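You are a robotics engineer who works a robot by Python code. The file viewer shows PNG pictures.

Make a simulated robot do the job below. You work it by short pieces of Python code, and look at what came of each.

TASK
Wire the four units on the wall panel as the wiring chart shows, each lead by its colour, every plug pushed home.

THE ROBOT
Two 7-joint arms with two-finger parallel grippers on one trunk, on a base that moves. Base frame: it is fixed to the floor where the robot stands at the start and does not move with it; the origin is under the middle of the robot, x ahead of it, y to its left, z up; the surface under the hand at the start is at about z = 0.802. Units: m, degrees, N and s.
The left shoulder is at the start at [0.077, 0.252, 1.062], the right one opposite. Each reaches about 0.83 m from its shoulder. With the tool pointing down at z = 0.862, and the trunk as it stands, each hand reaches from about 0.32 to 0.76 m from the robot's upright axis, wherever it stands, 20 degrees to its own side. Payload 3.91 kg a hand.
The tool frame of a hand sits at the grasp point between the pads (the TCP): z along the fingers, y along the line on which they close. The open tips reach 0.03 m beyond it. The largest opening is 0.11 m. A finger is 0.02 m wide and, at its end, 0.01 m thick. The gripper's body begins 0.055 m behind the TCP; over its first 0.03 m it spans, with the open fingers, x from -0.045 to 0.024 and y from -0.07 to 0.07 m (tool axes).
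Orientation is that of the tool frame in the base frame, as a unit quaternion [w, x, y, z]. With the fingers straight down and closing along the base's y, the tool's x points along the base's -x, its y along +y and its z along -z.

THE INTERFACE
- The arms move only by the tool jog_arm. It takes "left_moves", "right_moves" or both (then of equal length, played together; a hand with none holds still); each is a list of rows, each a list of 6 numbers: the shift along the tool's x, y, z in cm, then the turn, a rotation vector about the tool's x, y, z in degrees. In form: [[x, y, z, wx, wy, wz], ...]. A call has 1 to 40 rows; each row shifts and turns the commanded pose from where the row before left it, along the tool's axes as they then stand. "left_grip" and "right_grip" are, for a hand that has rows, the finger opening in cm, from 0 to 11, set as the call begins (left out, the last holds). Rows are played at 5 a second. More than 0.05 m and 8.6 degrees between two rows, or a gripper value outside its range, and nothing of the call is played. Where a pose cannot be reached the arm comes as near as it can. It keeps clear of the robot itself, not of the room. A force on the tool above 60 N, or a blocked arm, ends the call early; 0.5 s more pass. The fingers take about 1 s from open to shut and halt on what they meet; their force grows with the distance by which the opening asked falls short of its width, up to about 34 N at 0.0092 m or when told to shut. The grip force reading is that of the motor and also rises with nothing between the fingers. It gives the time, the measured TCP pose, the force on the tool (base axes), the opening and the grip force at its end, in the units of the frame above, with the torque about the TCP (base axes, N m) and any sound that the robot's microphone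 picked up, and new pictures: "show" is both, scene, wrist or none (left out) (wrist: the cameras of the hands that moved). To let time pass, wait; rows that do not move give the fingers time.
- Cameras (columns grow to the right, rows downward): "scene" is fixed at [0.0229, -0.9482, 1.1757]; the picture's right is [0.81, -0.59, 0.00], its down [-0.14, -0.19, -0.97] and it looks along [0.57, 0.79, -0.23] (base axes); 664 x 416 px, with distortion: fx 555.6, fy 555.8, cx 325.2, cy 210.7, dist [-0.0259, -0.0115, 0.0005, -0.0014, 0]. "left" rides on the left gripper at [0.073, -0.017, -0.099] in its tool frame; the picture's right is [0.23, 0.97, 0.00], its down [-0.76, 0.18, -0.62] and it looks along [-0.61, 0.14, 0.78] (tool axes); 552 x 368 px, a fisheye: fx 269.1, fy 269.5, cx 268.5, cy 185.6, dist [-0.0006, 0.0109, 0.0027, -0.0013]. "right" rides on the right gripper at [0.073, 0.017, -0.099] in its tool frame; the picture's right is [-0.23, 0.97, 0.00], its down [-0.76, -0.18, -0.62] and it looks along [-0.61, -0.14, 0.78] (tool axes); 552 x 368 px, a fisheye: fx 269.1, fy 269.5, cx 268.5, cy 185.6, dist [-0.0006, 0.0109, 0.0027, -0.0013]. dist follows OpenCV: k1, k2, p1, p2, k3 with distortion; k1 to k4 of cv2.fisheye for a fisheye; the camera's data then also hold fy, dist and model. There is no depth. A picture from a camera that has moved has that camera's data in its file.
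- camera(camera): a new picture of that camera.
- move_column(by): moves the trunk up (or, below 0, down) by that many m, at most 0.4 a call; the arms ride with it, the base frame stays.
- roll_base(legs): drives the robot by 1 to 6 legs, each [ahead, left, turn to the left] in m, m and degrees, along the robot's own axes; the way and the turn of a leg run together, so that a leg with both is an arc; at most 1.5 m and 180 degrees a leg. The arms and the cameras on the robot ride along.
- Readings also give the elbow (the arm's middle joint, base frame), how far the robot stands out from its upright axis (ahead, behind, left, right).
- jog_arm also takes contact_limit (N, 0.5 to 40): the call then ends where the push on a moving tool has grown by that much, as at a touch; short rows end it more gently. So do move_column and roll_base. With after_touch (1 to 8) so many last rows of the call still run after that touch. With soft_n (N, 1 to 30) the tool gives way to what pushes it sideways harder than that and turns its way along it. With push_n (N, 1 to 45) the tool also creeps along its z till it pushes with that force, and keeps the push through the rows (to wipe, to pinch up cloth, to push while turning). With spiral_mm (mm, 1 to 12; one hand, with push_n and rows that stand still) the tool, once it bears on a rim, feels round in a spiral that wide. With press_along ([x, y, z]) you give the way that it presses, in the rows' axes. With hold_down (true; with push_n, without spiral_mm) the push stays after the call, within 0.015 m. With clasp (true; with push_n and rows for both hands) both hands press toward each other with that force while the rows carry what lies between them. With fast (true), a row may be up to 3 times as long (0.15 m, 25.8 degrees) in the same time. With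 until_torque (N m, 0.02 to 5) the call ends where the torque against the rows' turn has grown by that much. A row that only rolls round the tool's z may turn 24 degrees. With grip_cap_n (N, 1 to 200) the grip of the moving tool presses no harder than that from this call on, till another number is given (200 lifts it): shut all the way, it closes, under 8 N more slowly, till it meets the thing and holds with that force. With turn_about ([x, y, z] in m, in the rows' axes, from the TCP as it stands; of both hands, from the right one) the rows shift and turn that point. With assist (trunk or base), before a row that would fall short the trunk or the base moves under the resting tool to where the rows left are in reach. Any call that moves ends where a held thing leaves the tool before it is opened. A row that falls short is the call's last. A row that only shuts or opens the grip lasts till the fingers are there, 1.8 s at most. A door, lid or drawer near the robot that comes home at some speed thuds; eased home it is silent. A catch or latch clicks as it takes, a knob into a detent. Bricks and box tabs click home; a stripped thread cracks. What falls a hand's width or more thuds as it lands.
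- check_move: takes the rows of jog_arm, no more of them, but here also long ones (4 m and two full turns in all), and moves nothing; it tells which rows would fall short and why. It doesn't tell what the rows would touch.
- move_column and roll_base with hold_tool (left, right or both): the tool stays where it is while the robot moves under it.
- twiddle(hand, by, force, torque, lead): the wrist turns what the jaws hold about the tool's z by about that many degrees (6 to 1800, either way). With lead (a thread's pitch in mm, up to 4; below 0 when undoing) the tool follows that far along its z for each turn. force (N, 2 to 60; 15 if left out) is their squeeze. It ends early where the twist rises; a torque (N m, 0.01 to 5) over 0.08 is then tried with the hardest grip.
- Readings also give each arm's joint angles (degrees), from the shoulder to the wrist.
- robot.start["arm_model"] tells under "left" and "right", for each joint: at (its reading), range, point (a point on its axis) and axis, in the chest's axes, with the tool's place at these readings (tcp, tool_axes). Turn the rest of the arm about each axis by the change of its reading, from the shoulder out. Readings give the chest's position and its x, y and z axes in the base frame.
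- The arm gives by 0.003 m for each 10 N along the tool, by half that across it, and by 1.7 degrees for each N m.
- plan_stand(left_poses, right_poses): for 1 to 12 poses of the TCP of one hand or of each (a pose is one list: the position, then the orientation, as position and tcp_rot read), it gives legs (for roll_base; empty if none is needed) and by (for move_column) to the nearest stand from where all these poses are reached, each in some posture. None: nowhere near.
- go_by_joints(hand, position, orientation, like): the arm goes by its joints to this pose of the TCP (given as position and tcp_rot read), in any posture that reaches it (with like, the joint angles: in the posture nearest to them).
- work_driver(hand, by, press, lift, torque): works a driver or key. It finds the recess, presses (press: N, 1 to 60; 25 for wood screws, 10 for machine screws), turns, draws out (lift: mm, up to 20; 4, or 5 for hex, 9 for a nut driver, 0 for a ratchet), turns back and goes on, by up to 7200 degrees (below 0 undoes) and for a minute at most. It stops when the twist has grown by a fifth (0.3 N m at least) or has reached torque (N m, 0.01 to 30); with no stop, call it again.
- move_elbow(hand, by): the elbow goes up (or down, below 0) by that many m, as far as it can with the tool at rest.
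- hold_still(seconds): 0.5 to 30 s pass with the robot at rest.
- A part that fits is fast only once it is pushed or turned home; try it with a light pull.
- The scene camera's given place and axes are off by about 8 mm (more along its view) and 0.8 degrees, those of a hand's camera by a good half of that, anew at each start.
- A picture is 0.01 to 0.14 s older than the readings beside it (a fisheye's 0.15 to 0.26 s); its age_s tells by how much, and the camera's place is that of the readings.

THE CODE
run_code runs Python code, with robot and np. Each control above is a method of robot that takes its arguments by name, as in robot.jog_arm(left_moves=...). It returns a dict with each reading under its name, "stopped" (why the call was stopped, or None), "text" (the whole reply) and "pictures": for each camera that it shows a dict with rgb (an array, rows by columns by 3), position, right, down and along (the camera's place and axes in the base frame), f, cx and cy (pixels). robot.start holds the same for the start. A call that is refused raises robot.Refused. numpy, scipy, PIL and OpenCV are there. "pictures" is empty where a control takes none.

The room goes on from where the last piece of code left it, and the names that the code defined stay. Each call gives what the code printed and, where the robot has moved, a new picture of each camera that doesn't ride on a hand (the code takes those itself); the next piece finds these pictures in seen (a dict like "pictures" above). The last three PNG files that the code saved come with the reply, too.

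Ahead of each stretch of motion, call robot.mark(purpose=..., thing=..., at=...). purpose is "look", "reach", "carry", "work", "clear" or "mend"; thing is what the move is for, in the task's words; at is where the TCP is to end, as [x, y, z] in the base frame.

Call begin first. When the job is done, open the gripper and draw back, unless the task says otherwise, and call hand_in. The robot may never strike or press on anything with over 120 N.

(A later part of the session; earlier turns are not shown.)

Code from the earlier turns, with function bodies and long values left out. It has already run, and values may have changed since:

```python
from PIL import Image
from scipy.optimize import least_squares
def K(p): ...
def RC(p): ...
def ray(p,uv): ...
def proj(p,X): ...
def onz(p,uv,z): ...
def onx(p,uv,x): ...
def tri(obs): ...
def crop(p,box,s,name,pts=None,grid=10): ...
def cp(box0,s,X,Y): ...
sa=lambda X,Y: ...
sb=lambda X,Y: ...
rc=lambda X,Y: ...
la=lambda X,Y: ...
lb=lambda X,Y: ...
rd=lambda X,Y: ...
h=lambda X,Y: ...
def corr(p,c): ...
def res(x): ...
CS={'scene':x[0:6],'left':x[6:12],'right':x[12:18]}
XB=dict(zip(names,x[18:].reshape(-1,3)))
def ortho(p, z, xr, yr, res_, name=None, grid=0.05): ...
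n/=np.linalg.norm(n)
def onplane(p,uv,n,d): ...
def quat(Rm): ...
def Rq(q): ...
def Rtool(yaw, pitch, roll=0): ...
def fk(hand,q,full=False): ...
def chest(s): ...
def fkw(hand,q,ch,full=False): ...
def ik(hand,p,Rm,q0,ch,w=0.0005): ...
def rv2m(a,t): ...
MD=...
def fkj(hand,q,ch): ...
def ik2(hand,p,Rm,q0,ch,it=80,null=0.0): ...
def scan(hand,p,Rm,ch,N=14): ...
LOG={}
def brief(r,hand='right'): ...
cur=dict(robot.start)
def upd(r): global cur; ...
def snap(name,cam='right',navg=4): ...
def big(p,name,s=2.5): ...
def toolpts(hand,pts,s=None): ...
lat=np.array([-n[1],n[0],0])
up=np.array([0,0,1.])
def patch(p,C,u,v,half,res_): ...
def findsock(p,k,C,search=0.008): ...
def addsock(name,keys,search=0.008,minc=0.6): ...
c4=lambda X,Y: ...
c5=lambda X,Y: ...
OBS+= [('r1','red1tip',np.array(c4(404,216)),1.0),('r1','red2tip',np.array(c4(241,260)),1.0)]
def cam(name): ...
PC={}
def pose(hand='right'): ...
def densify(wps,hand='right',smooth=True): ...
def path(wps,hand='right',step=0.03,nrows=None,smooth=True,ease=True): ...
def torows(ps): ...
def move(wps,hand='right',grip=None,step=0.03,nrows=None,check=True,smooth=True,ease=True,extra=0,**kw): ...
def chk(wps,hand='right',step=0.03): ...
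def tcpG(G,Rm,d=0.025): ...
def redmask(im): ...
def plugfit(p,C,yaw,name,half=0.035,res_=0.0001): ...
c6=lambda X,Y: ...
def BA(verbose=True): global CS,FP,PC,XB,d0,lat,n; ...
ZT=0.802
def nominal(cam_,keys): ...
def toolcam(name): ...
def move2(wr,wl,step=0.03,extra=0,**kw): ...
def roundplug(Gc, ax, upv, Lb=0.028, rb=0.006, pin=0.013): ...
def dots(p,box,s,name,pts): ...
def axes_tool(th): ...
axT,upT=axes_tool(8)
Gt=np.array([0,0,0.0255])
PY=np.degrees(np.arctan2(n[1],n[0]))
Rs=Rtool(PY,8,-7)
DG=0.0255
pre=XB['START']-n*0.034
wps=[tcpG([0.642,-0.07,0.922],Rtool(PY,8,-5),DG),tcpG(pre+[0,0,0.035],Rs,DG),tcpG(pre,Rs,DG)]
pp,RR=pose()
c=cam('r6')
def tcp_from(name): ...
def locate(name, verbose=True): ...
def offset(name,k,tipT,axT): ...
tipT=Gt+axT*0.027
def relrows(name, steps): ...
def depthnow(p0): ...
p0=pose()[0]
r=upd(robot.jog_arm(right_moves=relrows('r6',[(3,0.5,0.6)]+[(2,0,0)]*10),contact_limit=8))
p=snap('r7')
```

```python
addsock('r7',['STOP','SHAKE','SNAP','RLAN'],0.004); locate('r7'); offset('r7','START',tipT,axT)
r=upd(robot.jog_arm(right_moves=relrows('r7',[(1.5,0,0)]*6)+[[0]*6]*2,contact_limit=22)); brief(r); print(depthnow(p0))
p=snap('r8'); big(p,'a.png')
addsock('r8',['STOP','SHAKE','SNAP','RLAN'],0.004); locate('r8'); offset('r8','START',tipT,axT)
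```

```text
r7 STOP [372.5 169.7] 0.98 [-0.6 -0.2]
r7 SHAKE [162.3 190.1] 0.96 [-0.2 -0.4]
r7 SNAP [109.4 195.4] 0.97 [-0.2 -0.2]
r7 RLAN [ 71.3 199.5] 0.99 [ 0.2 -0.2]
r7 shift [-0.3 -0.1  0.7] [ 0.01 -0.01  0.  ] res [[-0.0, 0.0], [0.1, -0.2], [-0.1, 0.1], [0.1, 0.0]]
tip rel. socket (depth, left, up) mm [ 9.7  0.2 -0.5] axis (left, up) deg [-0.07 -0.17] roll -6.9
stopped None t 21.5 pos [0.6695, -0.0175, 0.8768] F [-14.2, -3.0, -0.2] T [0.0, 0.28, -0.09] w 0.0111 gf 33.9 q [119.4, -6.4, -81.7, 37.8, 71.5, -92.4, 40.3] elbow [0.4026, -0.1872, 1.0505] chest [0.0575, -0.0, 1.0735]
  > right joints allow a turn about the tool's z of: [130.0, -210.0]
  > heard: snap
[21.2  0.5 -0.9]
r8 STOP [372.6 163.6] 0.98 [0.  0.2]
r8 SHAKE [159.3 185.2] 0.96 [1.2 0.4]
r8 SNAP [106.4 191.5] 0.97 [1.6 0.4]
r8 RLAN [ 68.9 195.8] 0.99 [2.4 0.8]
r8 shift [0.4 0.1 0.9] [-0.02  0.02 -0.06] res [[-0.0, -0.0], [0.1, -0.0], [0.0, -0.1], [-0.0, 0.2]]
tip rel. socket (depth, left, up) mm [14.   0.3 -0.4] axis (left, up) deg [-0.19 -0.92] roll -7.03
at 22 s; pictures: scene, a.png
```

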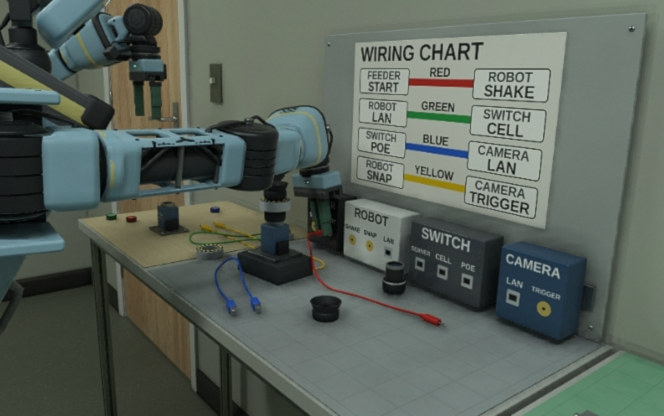

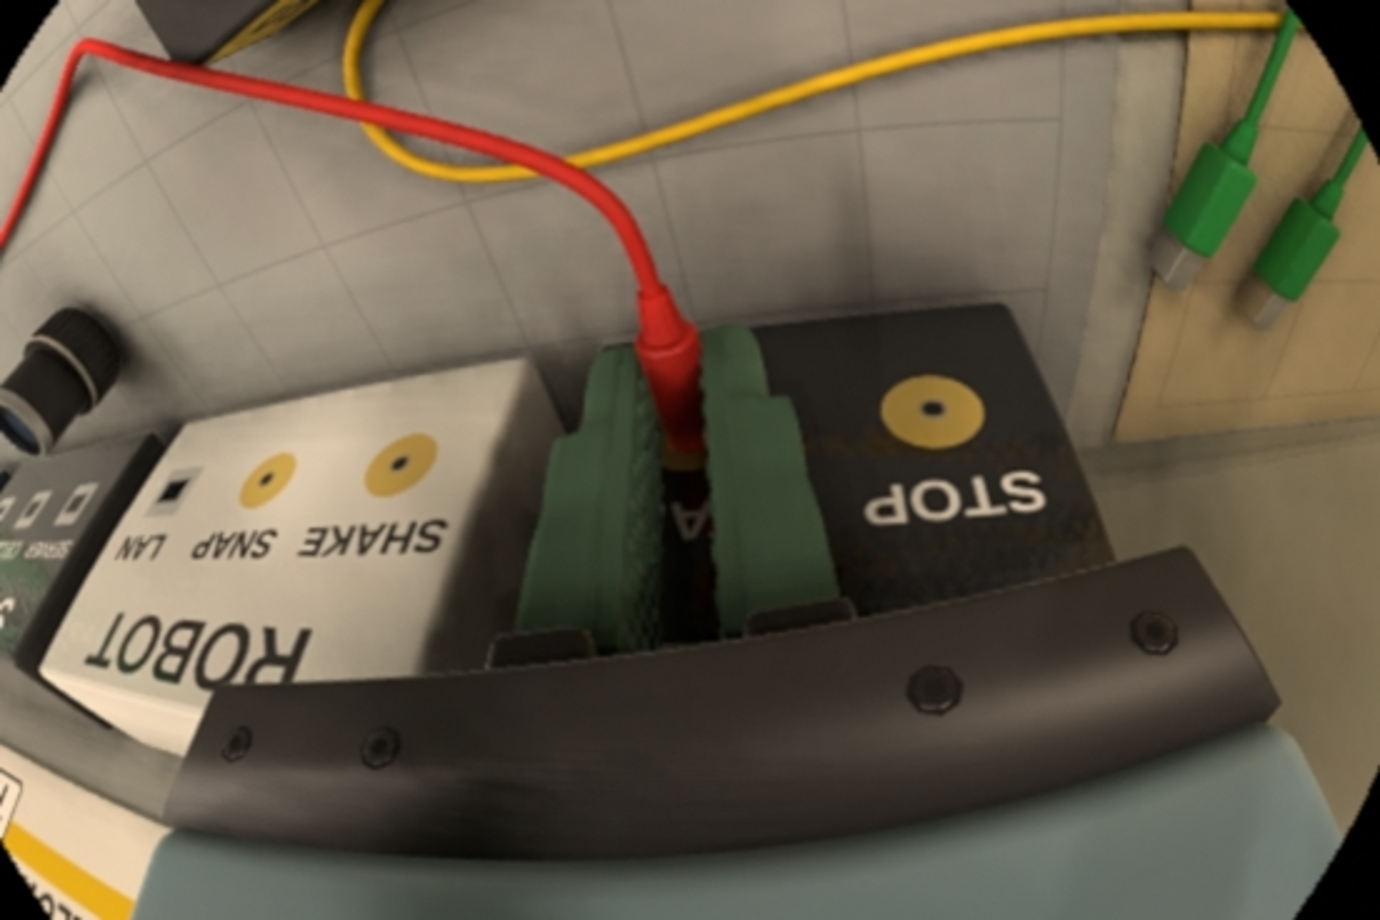

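```python
r=upd(robot.jog_arm(right_moves=relrows('r8',[(-3,0,0),(-1.8,0,0),(-1.0,0,0)])+[[0]*6]*3)); brief(r); print(depthnow(p0))
p=snap('r9'); snap('s9','scene')
addsock('r9',['STOP','SHAKE','SNAP','RLAN'],0.004); locate('r9'); offset('r9','START',tipT,axT)
ortho(cam('s9'),0.808,(0.45,0.72),(-0.48,-0.1),0.0003,'a.png',grid=0.02)
```

```text
stopped None t 22.8 pos [0.6691, -0.0175, 0.8764] F [3.2, -0.2, -2.0] T [0.02, 0.02, -0.02] w 0.0111 gf 34.2 q [119.2, -4.9, -81.7, 41.1, 71.0, -92.3, 42.1] elbow [0.4065, -0.197, 1.0524] chest [0.0607, -0.0006, 1.0735]
  > right joints allow a turn about the tool's z of: [130.0, -210.0]
[20.8  0.6 -1.3]
r9 STOP [372.8 163.8] 0.98 [ 0. -2.]
r9 SHAKE [159.3 185.3] 0.96 [ 0.4 -1.8]
r9 SNAP [106.2 191.6] 0.97 [ 0.6 -1.8]
r9 RLAN [ 68.5 196. ] 0.99 [ 1.2 -1.6]
r9 shift [ 0.1 -1.3  1.6] [ 0.04  0.06 -0.05] res [[-0.0, -0.0], [0.0, 0.0], [-0.0, -0.0], [0.1, 0.1]]
tip rel. socket (depth, left, up) mm [14.   0.2 -0.3] axis (left, up) deg [-0.12 -0.1 ] roll -6.97
at 23 s; pictures: scene, a.png
```

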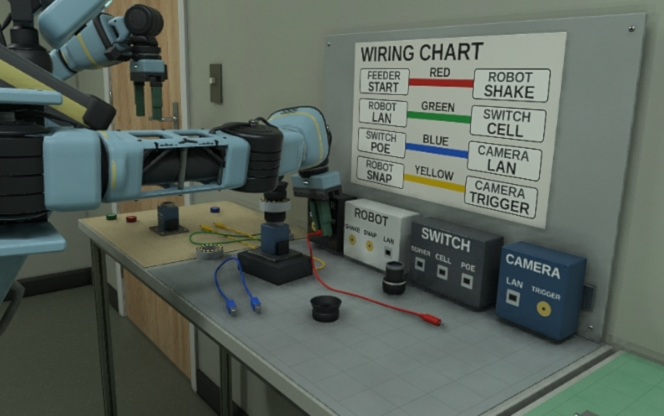

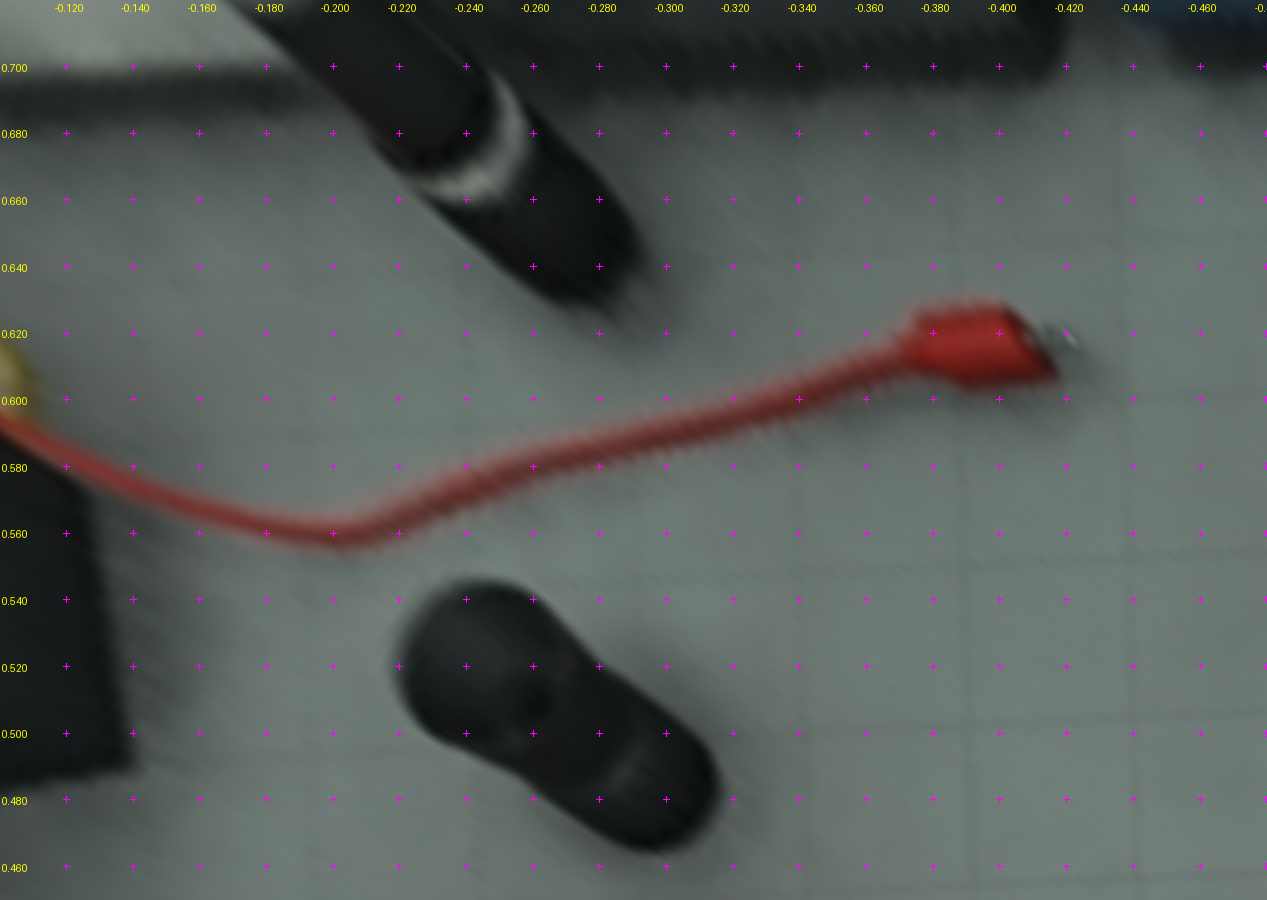

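```python
robot.mark(purpose='clear',thing='red plug in FEEDER START',at=[0.645,-0.03,0.95])
r=upd(robot.jog_arm(right_moves=relrows('r9',[(1,0,0),(0,0,0)]),right_grip=3.0)); brief(r)
pp,RR=pose(); G0=pp+RR[:,2]*DG
Rg=Rtool(-82,8); Gp=np.array([0.616,-0.398,0.808])
wps=[tcpG(G0+[-0.006,0.003,0.035],Rs,DG),tcpG([0.645,-0.05,0.93],Rtool(PY,8,-3),DG),tcpG([0.625,-0.2,0.935],Rtool(-30,8),DG),tcpG([0.616,-0.37,0.905],Rtool(-76,8),DG),tcpG(Gp+[0,0,0.04],Rg,DG)]
chk(wps)
robot.mark(purpose='reach',thing='red lead, second plug',at=[0.615,-0.395,0.833])
r=move(wps,step=0.032,extra=2)
p=snap('r10'); big(p,'a.png'); snap('s10','scene')
plugfit(cam('r10'),Gp,-82,'b.png')
crop(cam('s10'),(360,170,510,340),6,'c.png',proj(cam('s10'),toolpts('right',[[x,y,z] for x in(-.045,-0.02) for y in(-.07,0,.07) for z in(-.055,-.085)])))
```

```text
stopped None t 23.5 pos [0.6685, -0.0184, 0.8781] F [0.6, 0.3, -0.6] T [0.0, 0.02, -0.01] w 0.0302 gf 0.0 q [119.2, -5.0, -81.6, 40.9, 71.0, -92.3, 42.0] elbow [0.4068, -0.1945, 1.0492] chest [0.0602, -0.0005, 1.0736]
  > right joints allow a turn about the tool's z of: [130.0, -210.0]
every row is in reach
stopped None t 27.5 pos [0.6169, -0.3954, 0.8727] F [0.1, 0.0, -0.3] T [0.01, -0.01, 0.01] w 0.0302 gf 0.1 q [112.2, 46.7, -73.2, 74.0, 72.8, -99.1, 106.3] elbow [0.3238, -0.4731, 1.0269] chest [0.0597, -0.0001, 1.0715]
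  > right joints allow a turn about the tool's z of: [70.0, -280.0]
err mm [ 1.4 -0.9 -0.6] deg [ 0.13 -0.31  0.23]
at 28 s; pictures: scene, a.png, b.png, c.png
```

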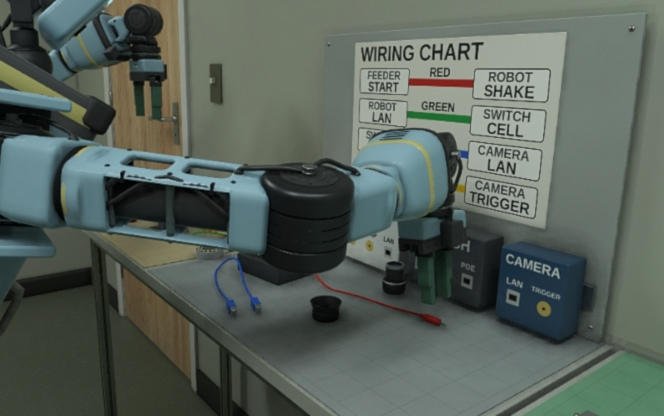

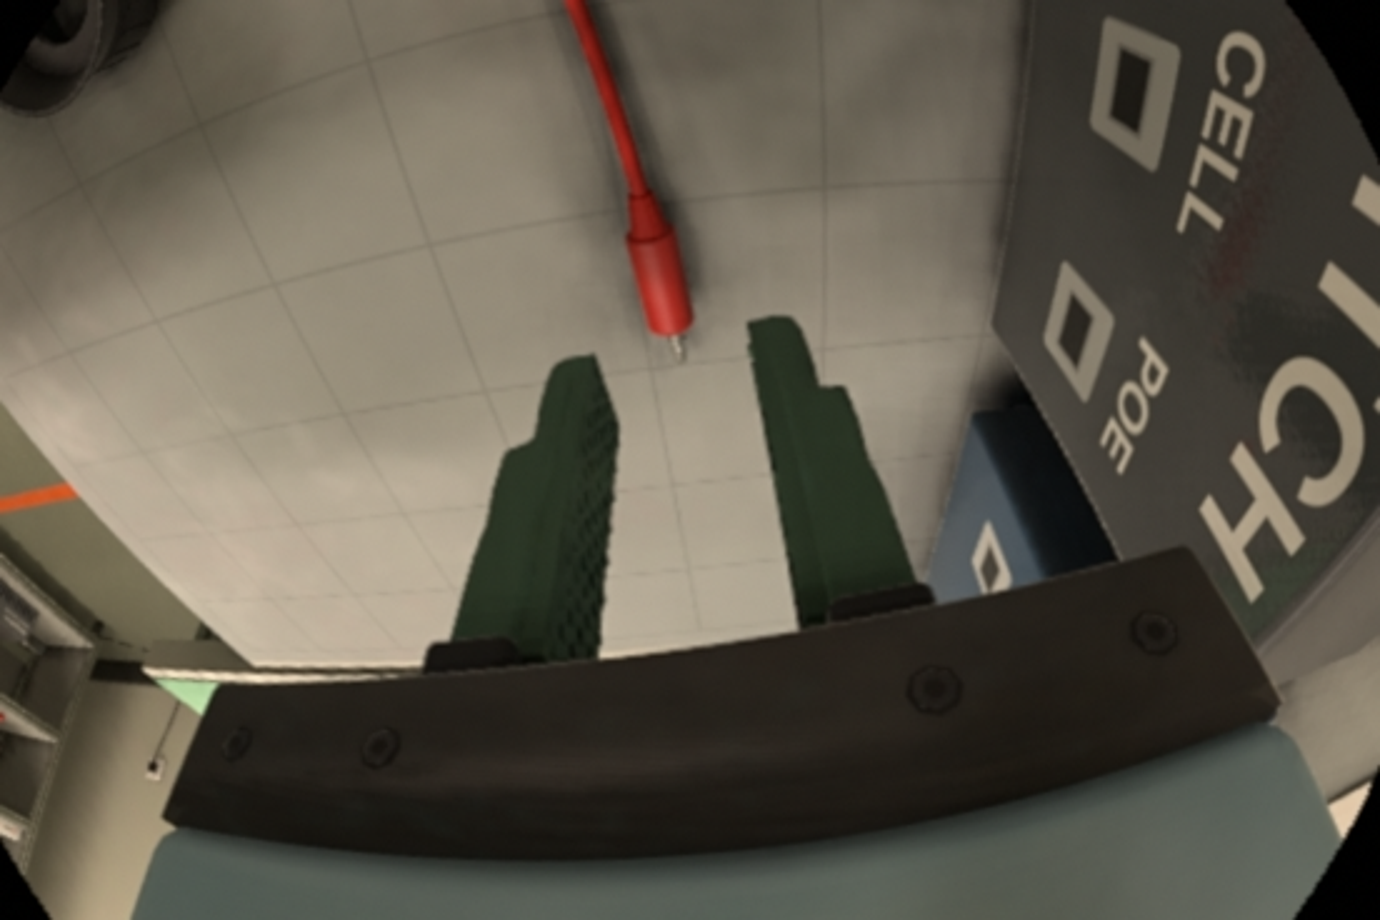

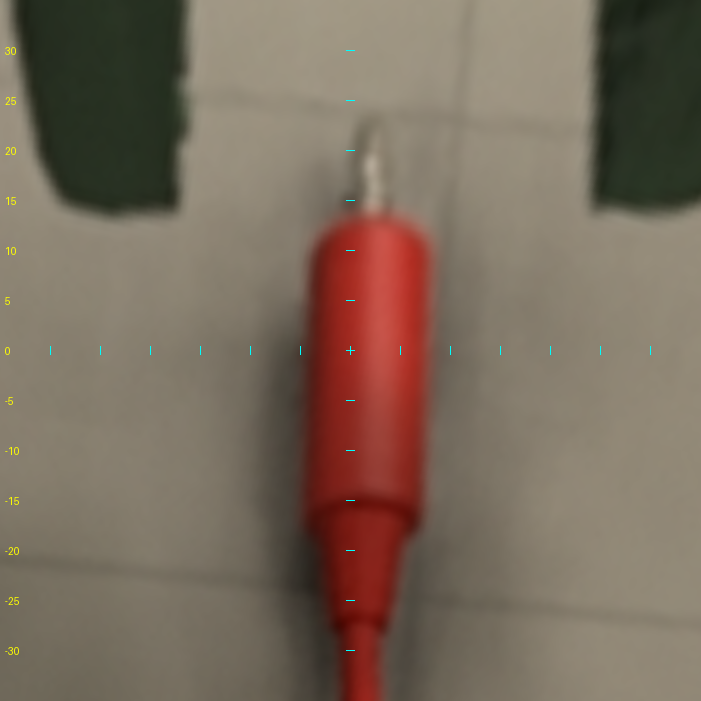

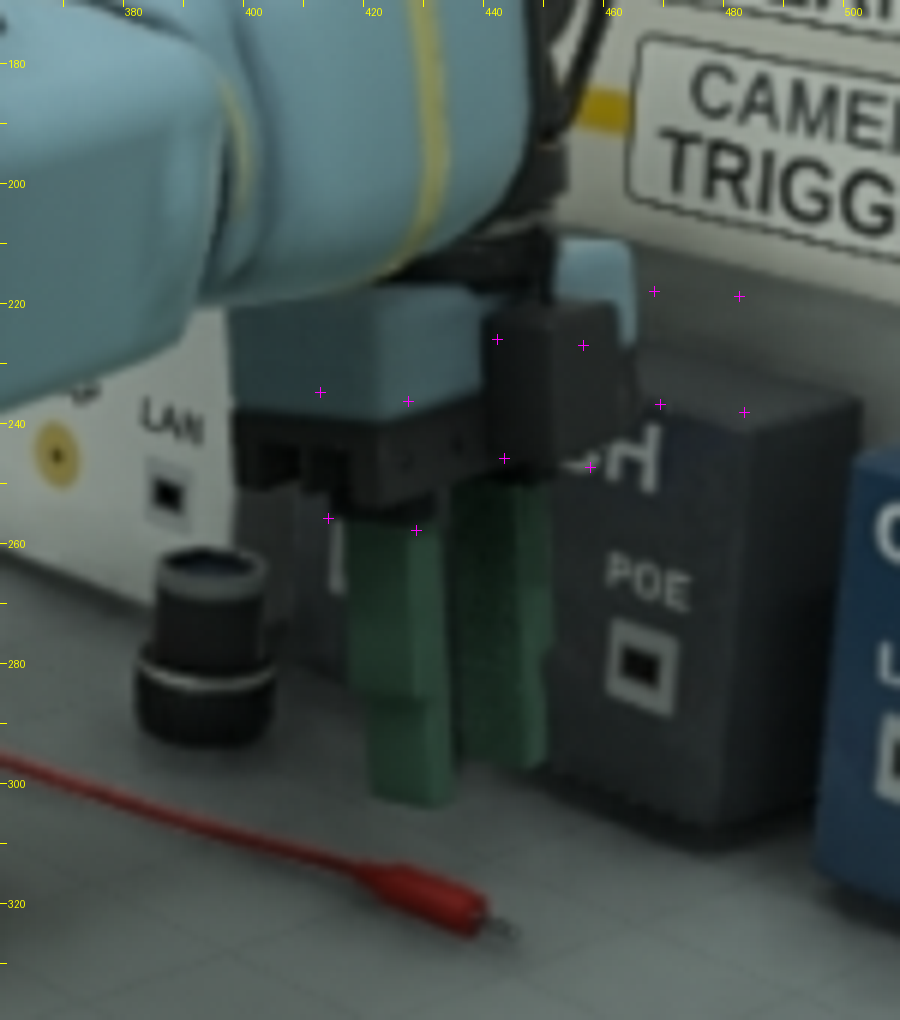

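```python
addsock('r10',['CELL','POE'],0.005); locate('r10')
def shiftG(C,yaw,along,right):
    u=np.array([np.cos(np.radians(yaw)),np.sin(np.radians(yaw)),0]); v=np.array([-u[1],u[0],0]); return np.array(C)+u*along/1000-v*right/1000
print(tcp_from('r10')[0],pose()[0])
plugfit(cam('r10'),shiftG(Gp,-82,-3.9,1.7),-83.1,'a.png')
```

```text
r10 CELL [451.6  35.8] 0.95 [-1.   1.2]
r10 POE [429.6 132. ] 0.97 [0.2 1.2]
r10 shift [1.4 0.3 1.2] [-0.01  0.01  0.01] res [[-0.1, 0.5], [0.0, -0.1]]
[ 0.6174 -0.3952  0.8716] [ 0.6169 -0.3954  0.8727]
at 28 s; pictures: a.png
```

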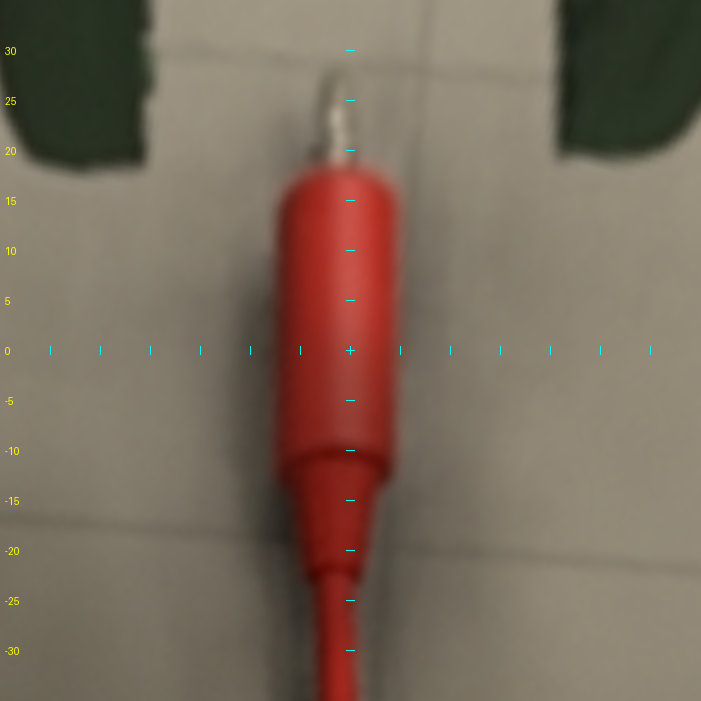

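```python
def setpose(name):
    p,Rm=tcp_from(name); cur['right_position']=list(p); cur['right_tcp_rot']=quat(Rm)
def grasp(name,C,yaw,th,zc=0.808):
    setpose(name)
    Rg=Rtool(yaw,th); t=np.radians(th)
    zt=ZT+0.01*np.sin(t)+0.0003   # height of the tip centre when the low corner just clears the table
    d=0.03-(zc-zt)/np.cos(t)
    C=np.array([C[0],C[1],zc])
    r=upd(robot.jog_arm(right_moves=torows(path([tcpG(C+[0,0,0.0035],Rg,d)],step=0.016))))
    rows=[[float(v) for v in np.r_[Rg.T@[0,0,-0.11],0,0,0]]]*6+[[0,0,-0.04,0,0,0]]
    r=upd(robot.jog_arm(right_moves=rows,contact_limit=3,after_touch=1)); brief(r)
    p,Rm=pose(); print('G',p+Rm[:,2]*d,'low corner',p+Rm@[0.01,0,0.03],'d',d)
    if r['stopped'] and (p+Rm@[0.01,0,0.03])[2]<ZT+0.0025:
        r=upd(robot.jog_arm(right_moves=[[0]*6]*3,right_grip=0)); brief(r)
    else: print('NOT CLOSED')
    return d
Gp=shiftG(shiftG(Gp,-82,-3.9,1.7),-83.1,0,-1.4)
DG=grasp('r10',Gp,-83.3,11)
snap('r11'); axT,upT=axes_tool(11); Gt=np.array([0,0,DG])
tc=toolcam('r11'); dots(tc,(230,100,310,205),8,'a.png',proj(tc,roundplug(Gt,axT,upT)))
```

```text
stopped stopped in row 7 (right hand): the force on the tool changed by as much as was asked; the commanded pose now lies on the row's line, as far along as the tool got t 31.0 pos [0.6155, -0.3885, 0.8329] F [0.5, 0.3, -0.2] T [-0.03, -0.03, 0.01] w 0.0302 gf 0.0 q [108.6, 45.5, -74.5, 74.8, 69.1, -96.9, 110.2] elbow [0.3249, -0.4681, 1.008] chest [0.0597, -0.0001, 1.0715]
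  > right joints allow a turn about the tool's z of: [60.0, -280.0]
  > stopped in row 7 (right hand): the force on the tool changed by as much as was asked; the commanded pose now lies on the row's line, as far along as the tool got
G [ 0.616  -0.3934  0.8072] low corner [ 0.615  -0.3844  0.8015] d 0.026137117930132434
stopped None t 31.9 pos [0.6155, -0.3884, 0.8329] F [0.0, 0.3, -0.1] T [0.01, -0.07, -0.01] w 0.0109 gf 33.8 q [108.6, 45.5, -74.5, 74.8, 69.1, -96.9, 110.2] elbow [0.3249, -0.4681, 1.008] chest [0.0598, -0.0001, 1.0715]
  > right joints allow a turn about the tool's z of: [60.0, -280.0]
at 32 s; pictures: scene, a.png
```

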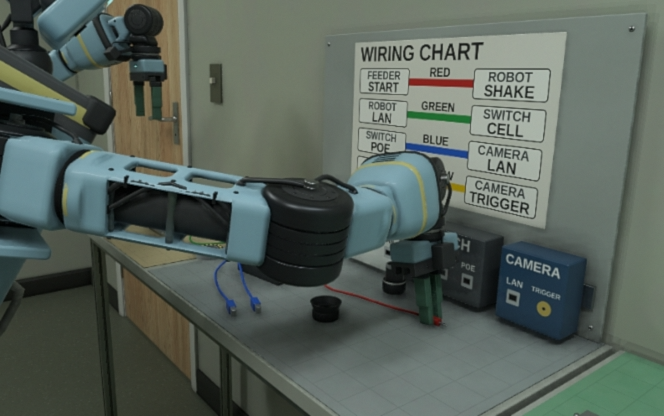

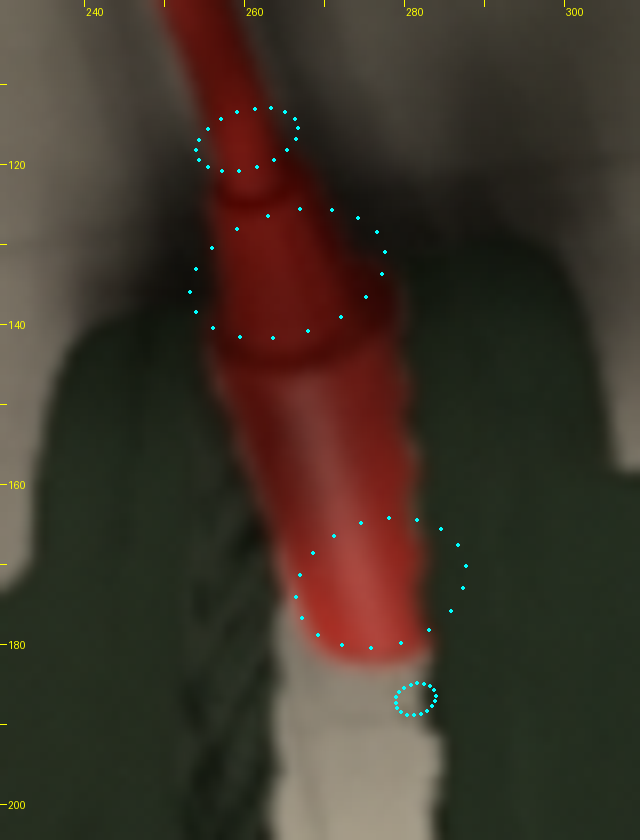

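```python
Gt=np.array([0,0,DG])+axT*0.0021; tipT=Gt+axT*0.027
PY=np.degrees(np.arctan2(n[1],n[0])); Rs=Rtool(PY,11,18)
pre=XB['SHAKE']-n*(0.029+0.005)
wps=[tcpG([0.616,-0.385,0.86],Rtool(-78,11),DG),tcpG([0.622,-0.29,0.905],Rtool(-38,11,5),DG),tcpG([0.64,-0.17,0.885],Rtool(-2,11,16),DG),tcpG(pre,Rs,DG)]
chk(wps)
for p_,R_ in path(wps,step=0.025)[-8:]:
    c=p_+R_@[.081,.019,-.109]; print(c.round(3),round(np.hypot(*(c-XB['towertop'])[:2])-0.045,3))
robot.mark(purpose='carry',thing='red lead, second plug to ROBOT SHAKE',at=list(wps[-1][0].round(3)))
r=move(wps,step=0.025,extra=2)
p=snap('r12'); big(p,'a.png'); snap('s12','scene')
addsock('r12',['STOP','SNAP','RLAN','SERVER','CELL'],0.005); locate('r12'); offset('r12','SHAKE',tipT,axT)
def show_round(name,k,fn):
    pp,RR=tcp_from(name); c=cam(name)
    dots(c,(220,100,340,230),7,fn,proj(c,np.vstack([roundplug(pp+RR@Gt,RR@axT,RR@upT,Lb=0.027,pin=0.0135),[XB[k]+0.0115*(np.cos(t)*lat+np.sin(t)*up) for t in np.radians(np.arange(0,360,15))],[XB[k]]])))
show_round('r12','SHAKE','b.png')
```

```text
every row is in reach
[ 0.53  -0.198  1.017] 0.09
[ 0.531 -0.192  1.013] 0.084
[ 0.532 -0.185  1.007] 0.078
[ 0.535 -0.176  1.001] 0.069
[ 0.54  -0.159  0.993] 0.052
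[ 0.545 -0.141  0.981] 0.035
[ 0.549 -0.127  0.972] 0.023
[ 0.551 -0.121  0.968] 0.018
stopped None t 36.6 pos [0.65, -0.106, 0.873] F [-0.4, -0.2, -0.5] T [-0.02, -0.01, -0.02] w 0.0109 gf 33.9 q [109.4, 24.6, -70.1, 74.5, 79.4, -80.1, 46.1] elbow [0.3843, -0.3661, 1.0011] chest [0.06, -0.0006, 1.074]
  > right joints allow a turn about the tool's z of: [130.0, -210.0]
err mm [-0.5  0.6 -2.2] deg [-0.05 -0.16 -0.39]
r12 STOP [439.2 124.2] 0.98 [-0.4 -0.2]
r12 SNAP [203.6 230.7] 0.59 [2.2 0.4]
r12 RLAN [137.6 259.7] 0.59 [ 0.2 -0.2]
r12 SERVER [ 59.1 293. ] 0.97 [ 0. -1.]
r12 CELL [ 24.7 306.8] 0.98 [ 0.2 -1.2]
r12 shift [-0.2 -0.3  0.6] [0.03 0.01 0.1 ] res [[-0.0, 0.0], [-0.1, -0.0], [0.1, -0.2]]
tip rel. socket (depth, left, up) mm [-5.4 -0.  -1.4] axis (left, up) deg [-0.41  0.03] roll 17.59
at 37 s; pictures: scene, a.png, b.png
```

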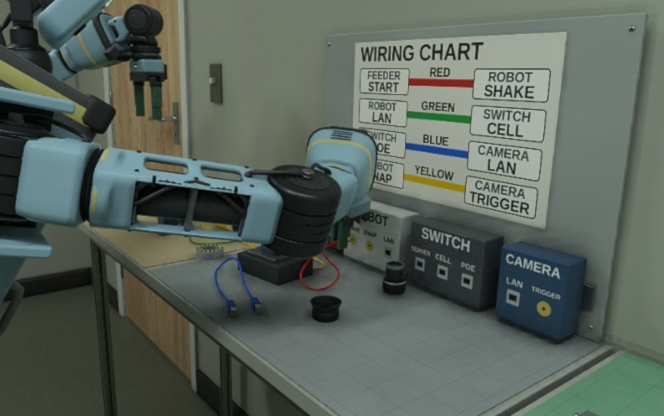

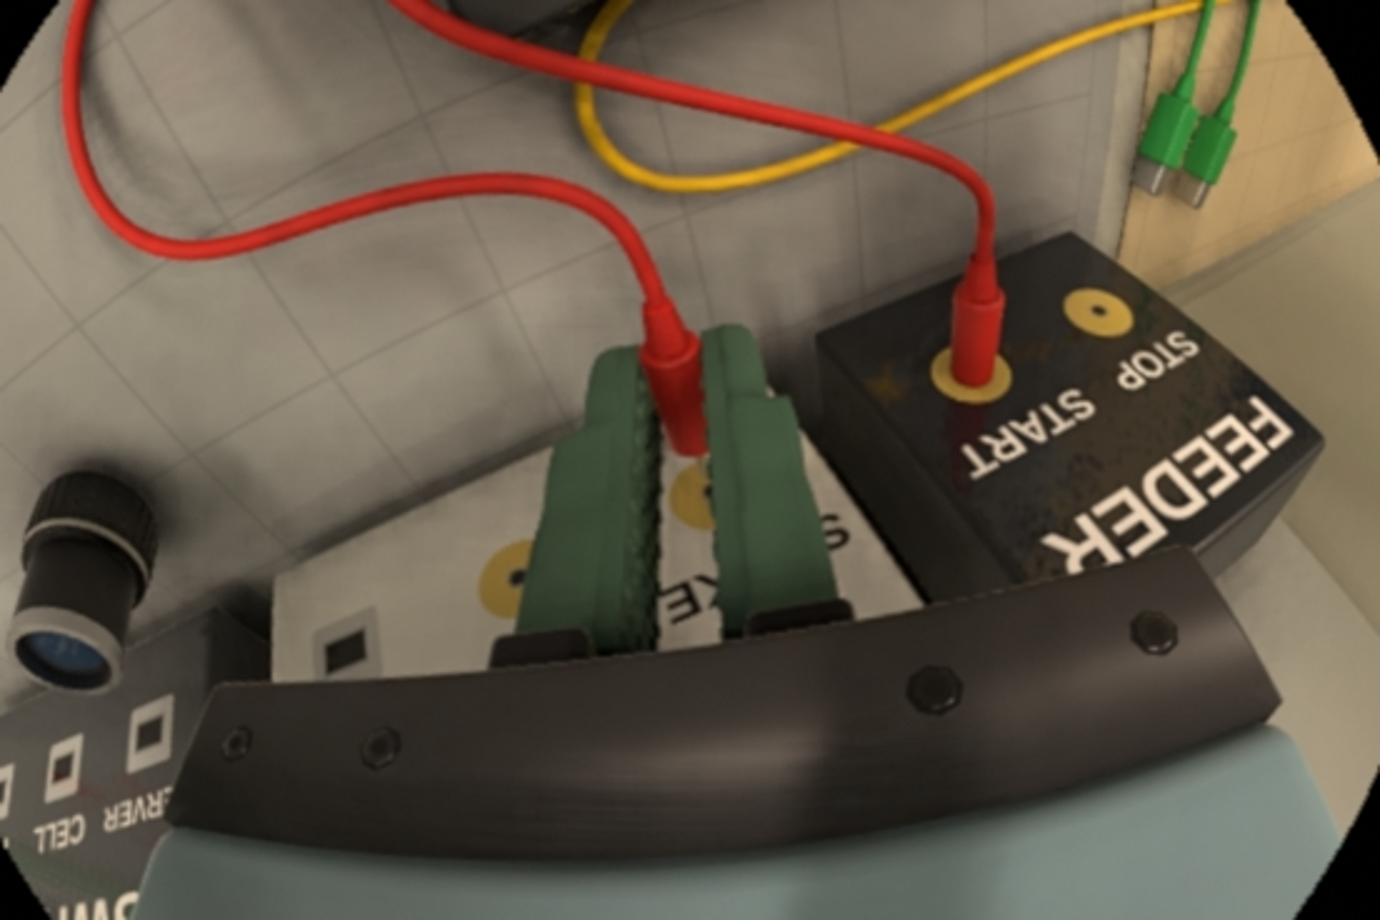

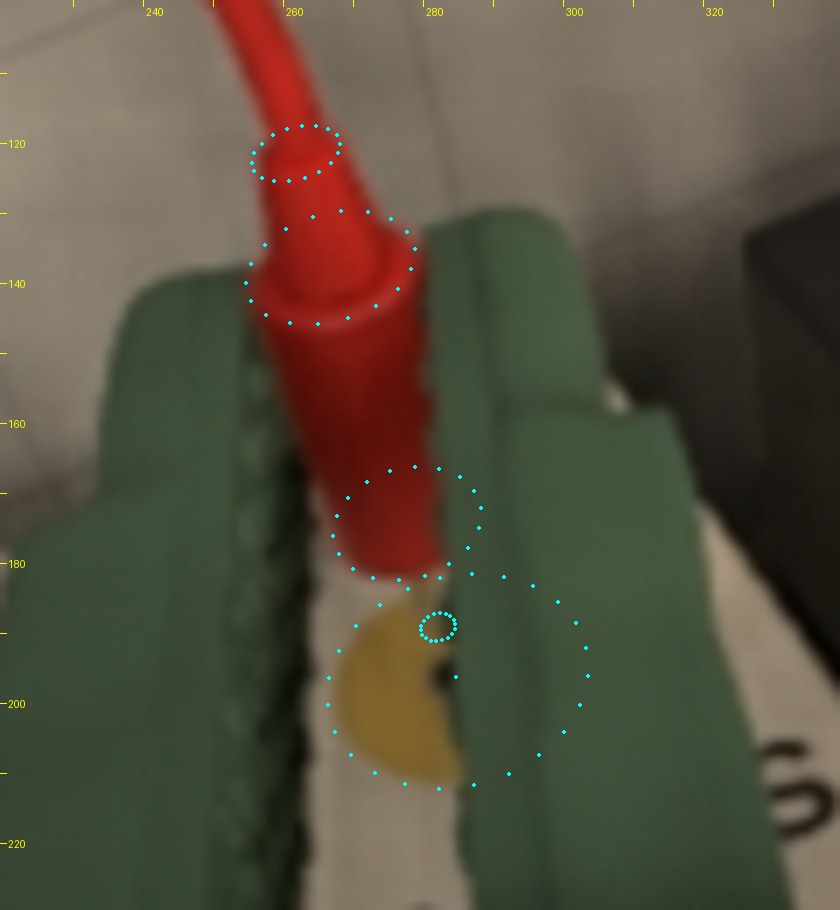

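```python
def insert(name,k,d,aim=(0.2,-0.3),probe=7.0,home=14.0,over=4.6,flim=22):
    # d: tip offset (world); returns True if pressed home
    dep,le,u=d@n*1000,d@lat*1000,d[2]*1000
    robot.mark(purpose='work',thing='push plug into '+k,at=list((pose()[0]+n*(home-dep)/1000).round(3)))
    p0=pose()[0]; first=max(-dep-2.5,0.5); rest=probe-dep-first; N=int(np.ceil(rest/2))
    r=upd(robot.jog_arm(right_moves=relrows(name,[(first,aim[0]-le,aim[1]-u)]+[(rest/N,0,0)]*N),contact_limit=6)); brief(r); print(depthnow(p0),'expected',probe-dep)
    if r['stopped']: return False
    rest=home-probe+over; N=int(np.ceil(rest/1.8))
    r=upd(robot.jog_arm(right_moves=relrows(name,[(rest/N,0,0)]*N)+[[0]*6]*2,contact_limit=flim)); brief(r); print(depthnow(p0),'expected',home-dep)
    return r
def pull(name,F=3.2):
    f=-np.array(cur['right_ft_force'])@n; b=(f+F)/3.0
    r=upd(robot.jog_arm(right_moves=relrows(name,[(-b*0.55,0,0),(-b*0.3,0,0),(-b*0.15,0,0)])+[[0]*6]*3)); brief(r); return r
d=offset('r12','SHAKE',tipT,axT)
r=insert('r12','SHAKE',d)
if r and 'snap' in r['text']: pull('r12')
p=snap('r13'); big(p,'a.png'); snap('s13','scene')
addsock('r13',['STOP','SERVER','CELL'],0.005); locate('r13'); offset('r13','SHAKE',tipT,axT)
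```

```text
tip rel. socket (depth, left, up) mm [-5.4 -0.  -1.4] axis (left, up) deg [-0.41  0.03] roll 17.59
stopped None t 38.2 pos [0.6614, -0.1055, 0.8753] F [-2.8, -1.4, 0.4] T [-0.04, 0.04, -0.02] w 0.0109 gf 34.2 q [110.1, 22.7, -69.9, 70.3, 79.7, -80.3, 43.8] elbow [0.391, -0.354, 1.0094] chest [0.0598, -0.0007, 1.074]
  > right joints allow a turn about the tool's z of: [130.0, -210.0]
[11.4 -0.   2.3] expected 12.435367179076003
stopped None t 40.2 pos [0.6687, -0.1057, 0.8764] F [-12.7, -2.0, 2.3] T [-0.03, 0.28, 0.06] w 0.0109 gf 34.0 q [110.5, 21.1, -69.6, 66.3, 80.3, -80.7, 41.1] elbow [0.391, -0.3453, 1.0106] chest [0.0586, -0.0001, 1.0733]
  > right joints allow a turn about the tool's z of: [130.0, -210.0]
  > heard: snap
[18.7 -0.5  3.4] expected 19.435367179076003
stopped None t 41.6 pos [0.6682, -0.1055, 0.8761] F [-0.1, -2.4, 1.9] T [-0.04, -0.01, -0.07] w 0.0109 gf 34.3 q [110.3, 21.7, -69.6, 68.0, 79.4, -80.1, 42.3] elbow [0.3906, -0.3459, 1.0053] chest [0.0591, -0.0002, 1.073]
  > right joints allow a turn about the tool's z of: [130.0, -210.0]
r13 STOP [442.6 103.4] 0.97 [ 0.6 -1. ]
r13 SERVER [ 40.6 281.2] 0.98 [-0.4 -1.6]
r13 CELL [  7.3 296.3] 0.9 [-0.6 -1.6]
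r13 shift [-0.2 -0.8  0.4] [0.04 0.01 0.07] res [[-0.0, 0.0], [-0.0, -0.1], [0.0, -0.0]]
tip rel. socket (depth, left, up) mm [13.3  0.1 -0.2] axis (left, up) deg [-0.32  0.18] roll 17.5
at 42 s; pictures: scene, a.png
```

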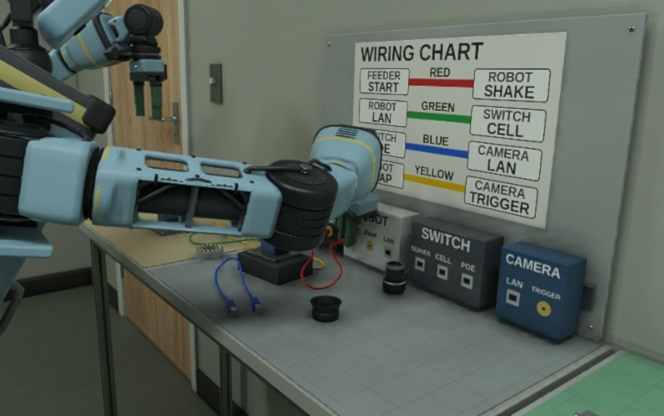

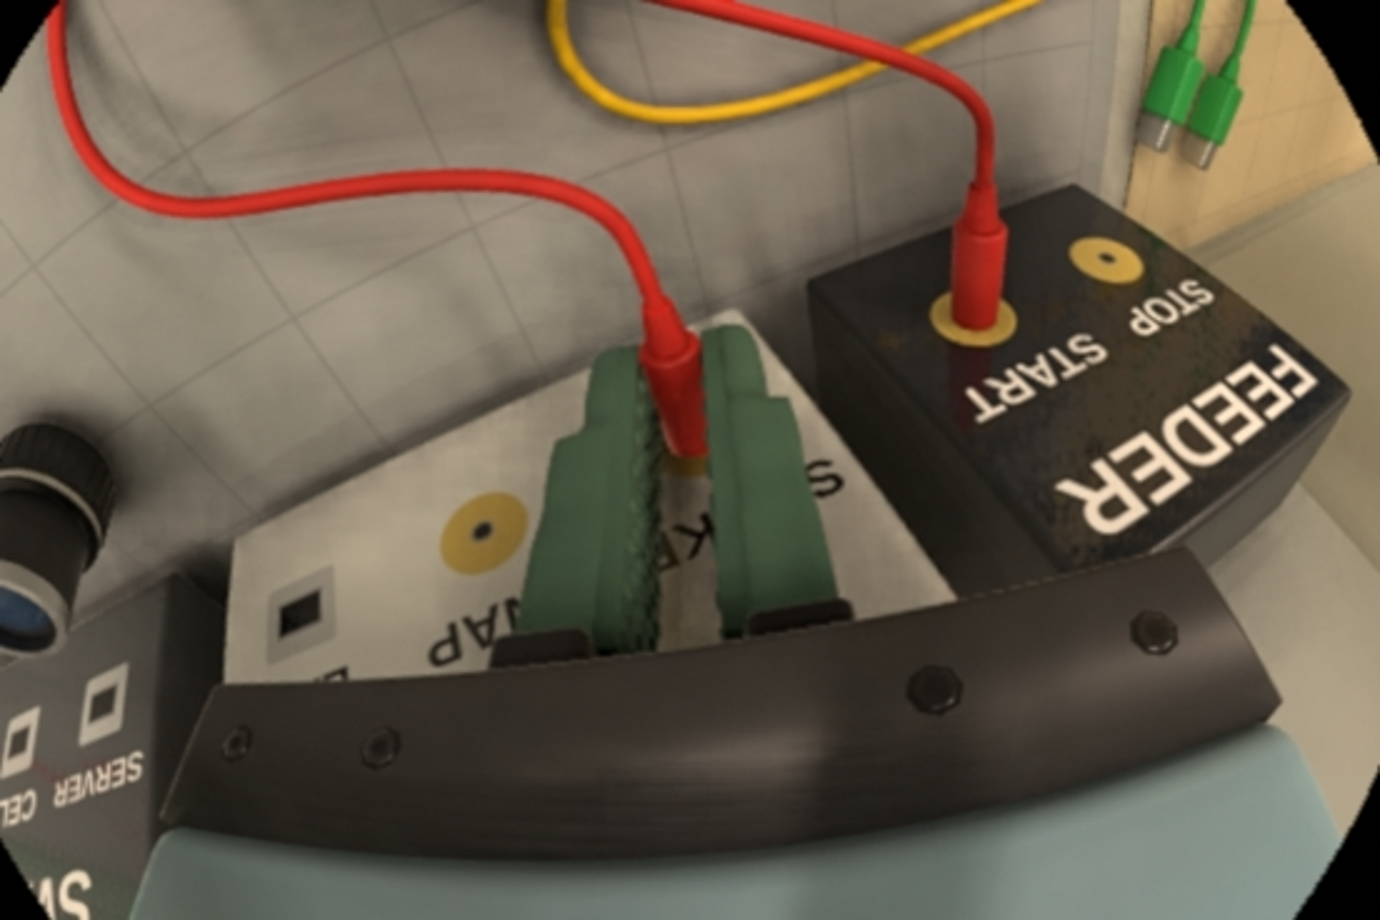

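```python
r=upd(robot.jog_arm(right_moves=relrows('r13',[(-1.0,0,0),(-0.6,0,0)])+[[0]*6]*3)); brief(r)
p=snap('r14'); addsock('r14',['STOP','SERVER','SNAP'],0.005); locate('r14'); offset('r14','SHAKE',tipT,axT)
ims=[plugfit(cam(k),[0.414,-0.198,0.808],-105,None,half=0.05,res_=0.00015) for k in ['r0','s13']]
Image.fromarray(np.hstack([np.array(i) for i in ims])).save('a.png')
ch=chest(cur)
for hd in [-106,-100,-95,-90]:
    wps=[tcpG([0.645,-0.12,0.90],Rtool(PY,11,15)),tcpG([0.58,-0.23,0.92],Rtool(-20,11,5)),tcpG([0.45,-0.22,0.89],Rtool(hd+15,11)),tcpG([0.414,-0.198,0.848],Rtool(hd,11)),tcpG([0.414,-0.198,0.808],Rtool(hd,11))]
    print(hd); chk(wps)
    q=np.array(cur['right_joint angles']); MD['right']['rng'][6]=[-250,250]
    for p_,R_ in path(wps): q,ep,er,pts=ik2('right',p_,R_,q,ch)
    MD['right']['rng'][6]=[-172,172]
    print(q.round(0),pts[3])
```

```text
stopped None t 42.7 pos [0.6676, -0.1051, 0.8759] F [3.3, -1.7, 2.3] T [-0.03, -0.1, -0.1] w 0.0109 gf 34.2 q [110.2, 21.9, -69.6, 68.5, 79.2, -79.9, 42.6] elbow [0.3913, -0.3512, 1.0095] chest [0.0594, -0.0002, 1.073]
  > right joints allow a turn about the tool's z of: [130.0, -210.0]
r14 STOP [442.6 103.2] 0.97 [-0.2 -0.8]
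r14 SERVER [ 40.7 281.7] 0.97 [ 0.6 -0.6]
r14 SNAP [192.4 212.5] 0.95 [ 0.4 -0.4]
r14 shift [ 0.1 -0.4  0.9] [ 0.01 -0.03 -0.04] res [[-0.1, -0.1], [-0.1, -0.2], [0.1, 0.1]]
tip rel. socket (depth, left, up) mm [13.4  0.4 -0.2] axis (left, up) deg [-0.45  0.44] roll 17.5
-106
right hand would fall short: row 20, 21 (row 20: joint 1, 3, 7 at its end (1 is at the shoulder); short by 0.004 m and 1.0 degrees; another posture of the arm reaches the last pose; with assist the robot looks for a place from which the rows are in reach)
[ 103.   42.  -77.  122.   79. -109.  184.] [ 0.3329 -0.4508  0.9826]
-100
every row is in reach
[ 103.   41.  -76.  123.   78. -109.  179.] [ 0.3324 -0.4508  0.9808]
-95
every row is in reach
[ 103.   42.  -77.  123.   77. -109.  174.] [ 0.3321 -0.4513  0.9815]
-90
every row is in reach
[ 103.   42.  -77.  124.   77. -109.  169.] [ 0.3317 -0.4522  0.9822]
at 43 s; pictures: scene, a.png
```

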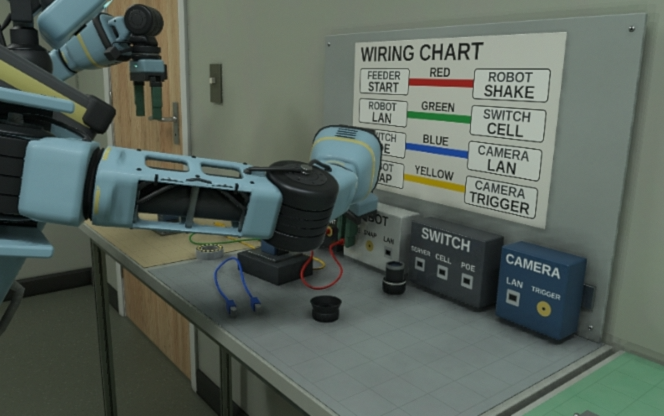

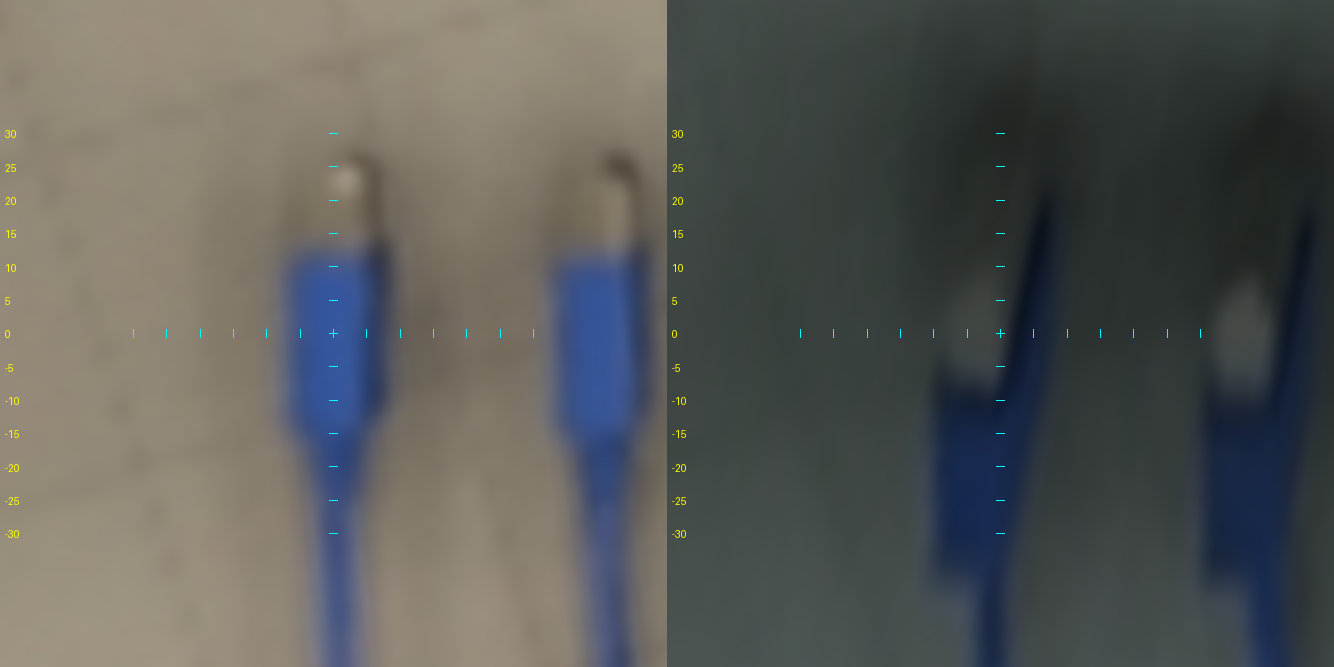

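```python
def release(name,thing,grip=3.2):
    pp,RR=pose(); robot.mark(purpose='clear',thing=thing,at=list((pp-RR[:,2]*0.04).round(3)))
    r=upd(robot.jog_arm(right_moves=relrows(name,[(1.2,0,0),(0,0,0)]),right_grip=grip)); brief(r)
def towerclr(wps):
    out=[]
    for p_,R_ in path(wps,step=0.015):
        for pt,rad in [([.081,.019,-.109],.021),([0,.05,-.075],.03),([0,-.05,-.075],.03),([0,0,0.01],.03),([0,0,-.19],.07),([0,0,-.13],.04)]:
            c=p_+R_@pt; h_=max(np.hypot(*(c-XB['towertop'])[:2])-0.028,0); v=max(c[2]-0.98,0)
            out.append(np.hypot(h_,v)-rad)
    print('tower clearance',round(min(out),3))
release('r14','red plug in ROBOT SHAKE',3.4)
pp,RR=pose(); G0=pp+RR[:,2]*DG
Gp=np.array([0.413,-0.1975,0.808])
wps=[tcpG(G0-RR[:,2]*0.035,Rs),tcpG([0.60,-0.21,0.92],Rtool(-15,11,8)),tcpG([0.46,-0.225,0.89],Rtool(-78,11)),tcpG(Gp+[0,0,0.04],Rtool(-98,11))]
chk(wps); towerclr(wps)
robot.mark(purpose='reach',thing='blue lead, first plug',at=[0.414,-0.193,0.833])
r=move(wps,step=0.03,extra=2)
p=snap('r15'); big(p,'a.png'); snap('s15','scene')
plugfit(cam('r15'),Gp,-105,'b.png')
```

```text
stopped None t 43.4 pos [0.6681, -0.1053, 0.8749] F [-0.3, 0.3, -0.4] T [0.0, 0.0, 0.01] w 0.0342 gf 0.0 q [110.2, 21.6, -69.5, 67.8, 79.7, -80.3, 42.0] elbow [0.3901, -0.3502, 1.0061] chest [0.0592, -0.0001, 1.0729]
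  > right joints allow a turn about the tool's z of: [130.0, -210.0]
every row is in reach
tower clearance 0.021
stopped None t 48.5 pos [0.4128, -0.1925, 0.8733] F [0.0, 0.5, 0.0] T [0.01, 0.04, 0.02] w 0.0342 gf 0.1 q [164.5, 24.9, -140.2, 123.9, 110.6, -59.7, 172.1] elbow [0.3241, -0.3754, 1.2548] chest [0.059, 0.0001, 1.0729]
  > right joints allow a turn about the tool's z of: [0.0, -350.0]
err mm [-0.9  0.3  0.8] deg [-0.32 -0.16  0.2 ]
at 48 s; pictures: scene, a.png, b.png
```

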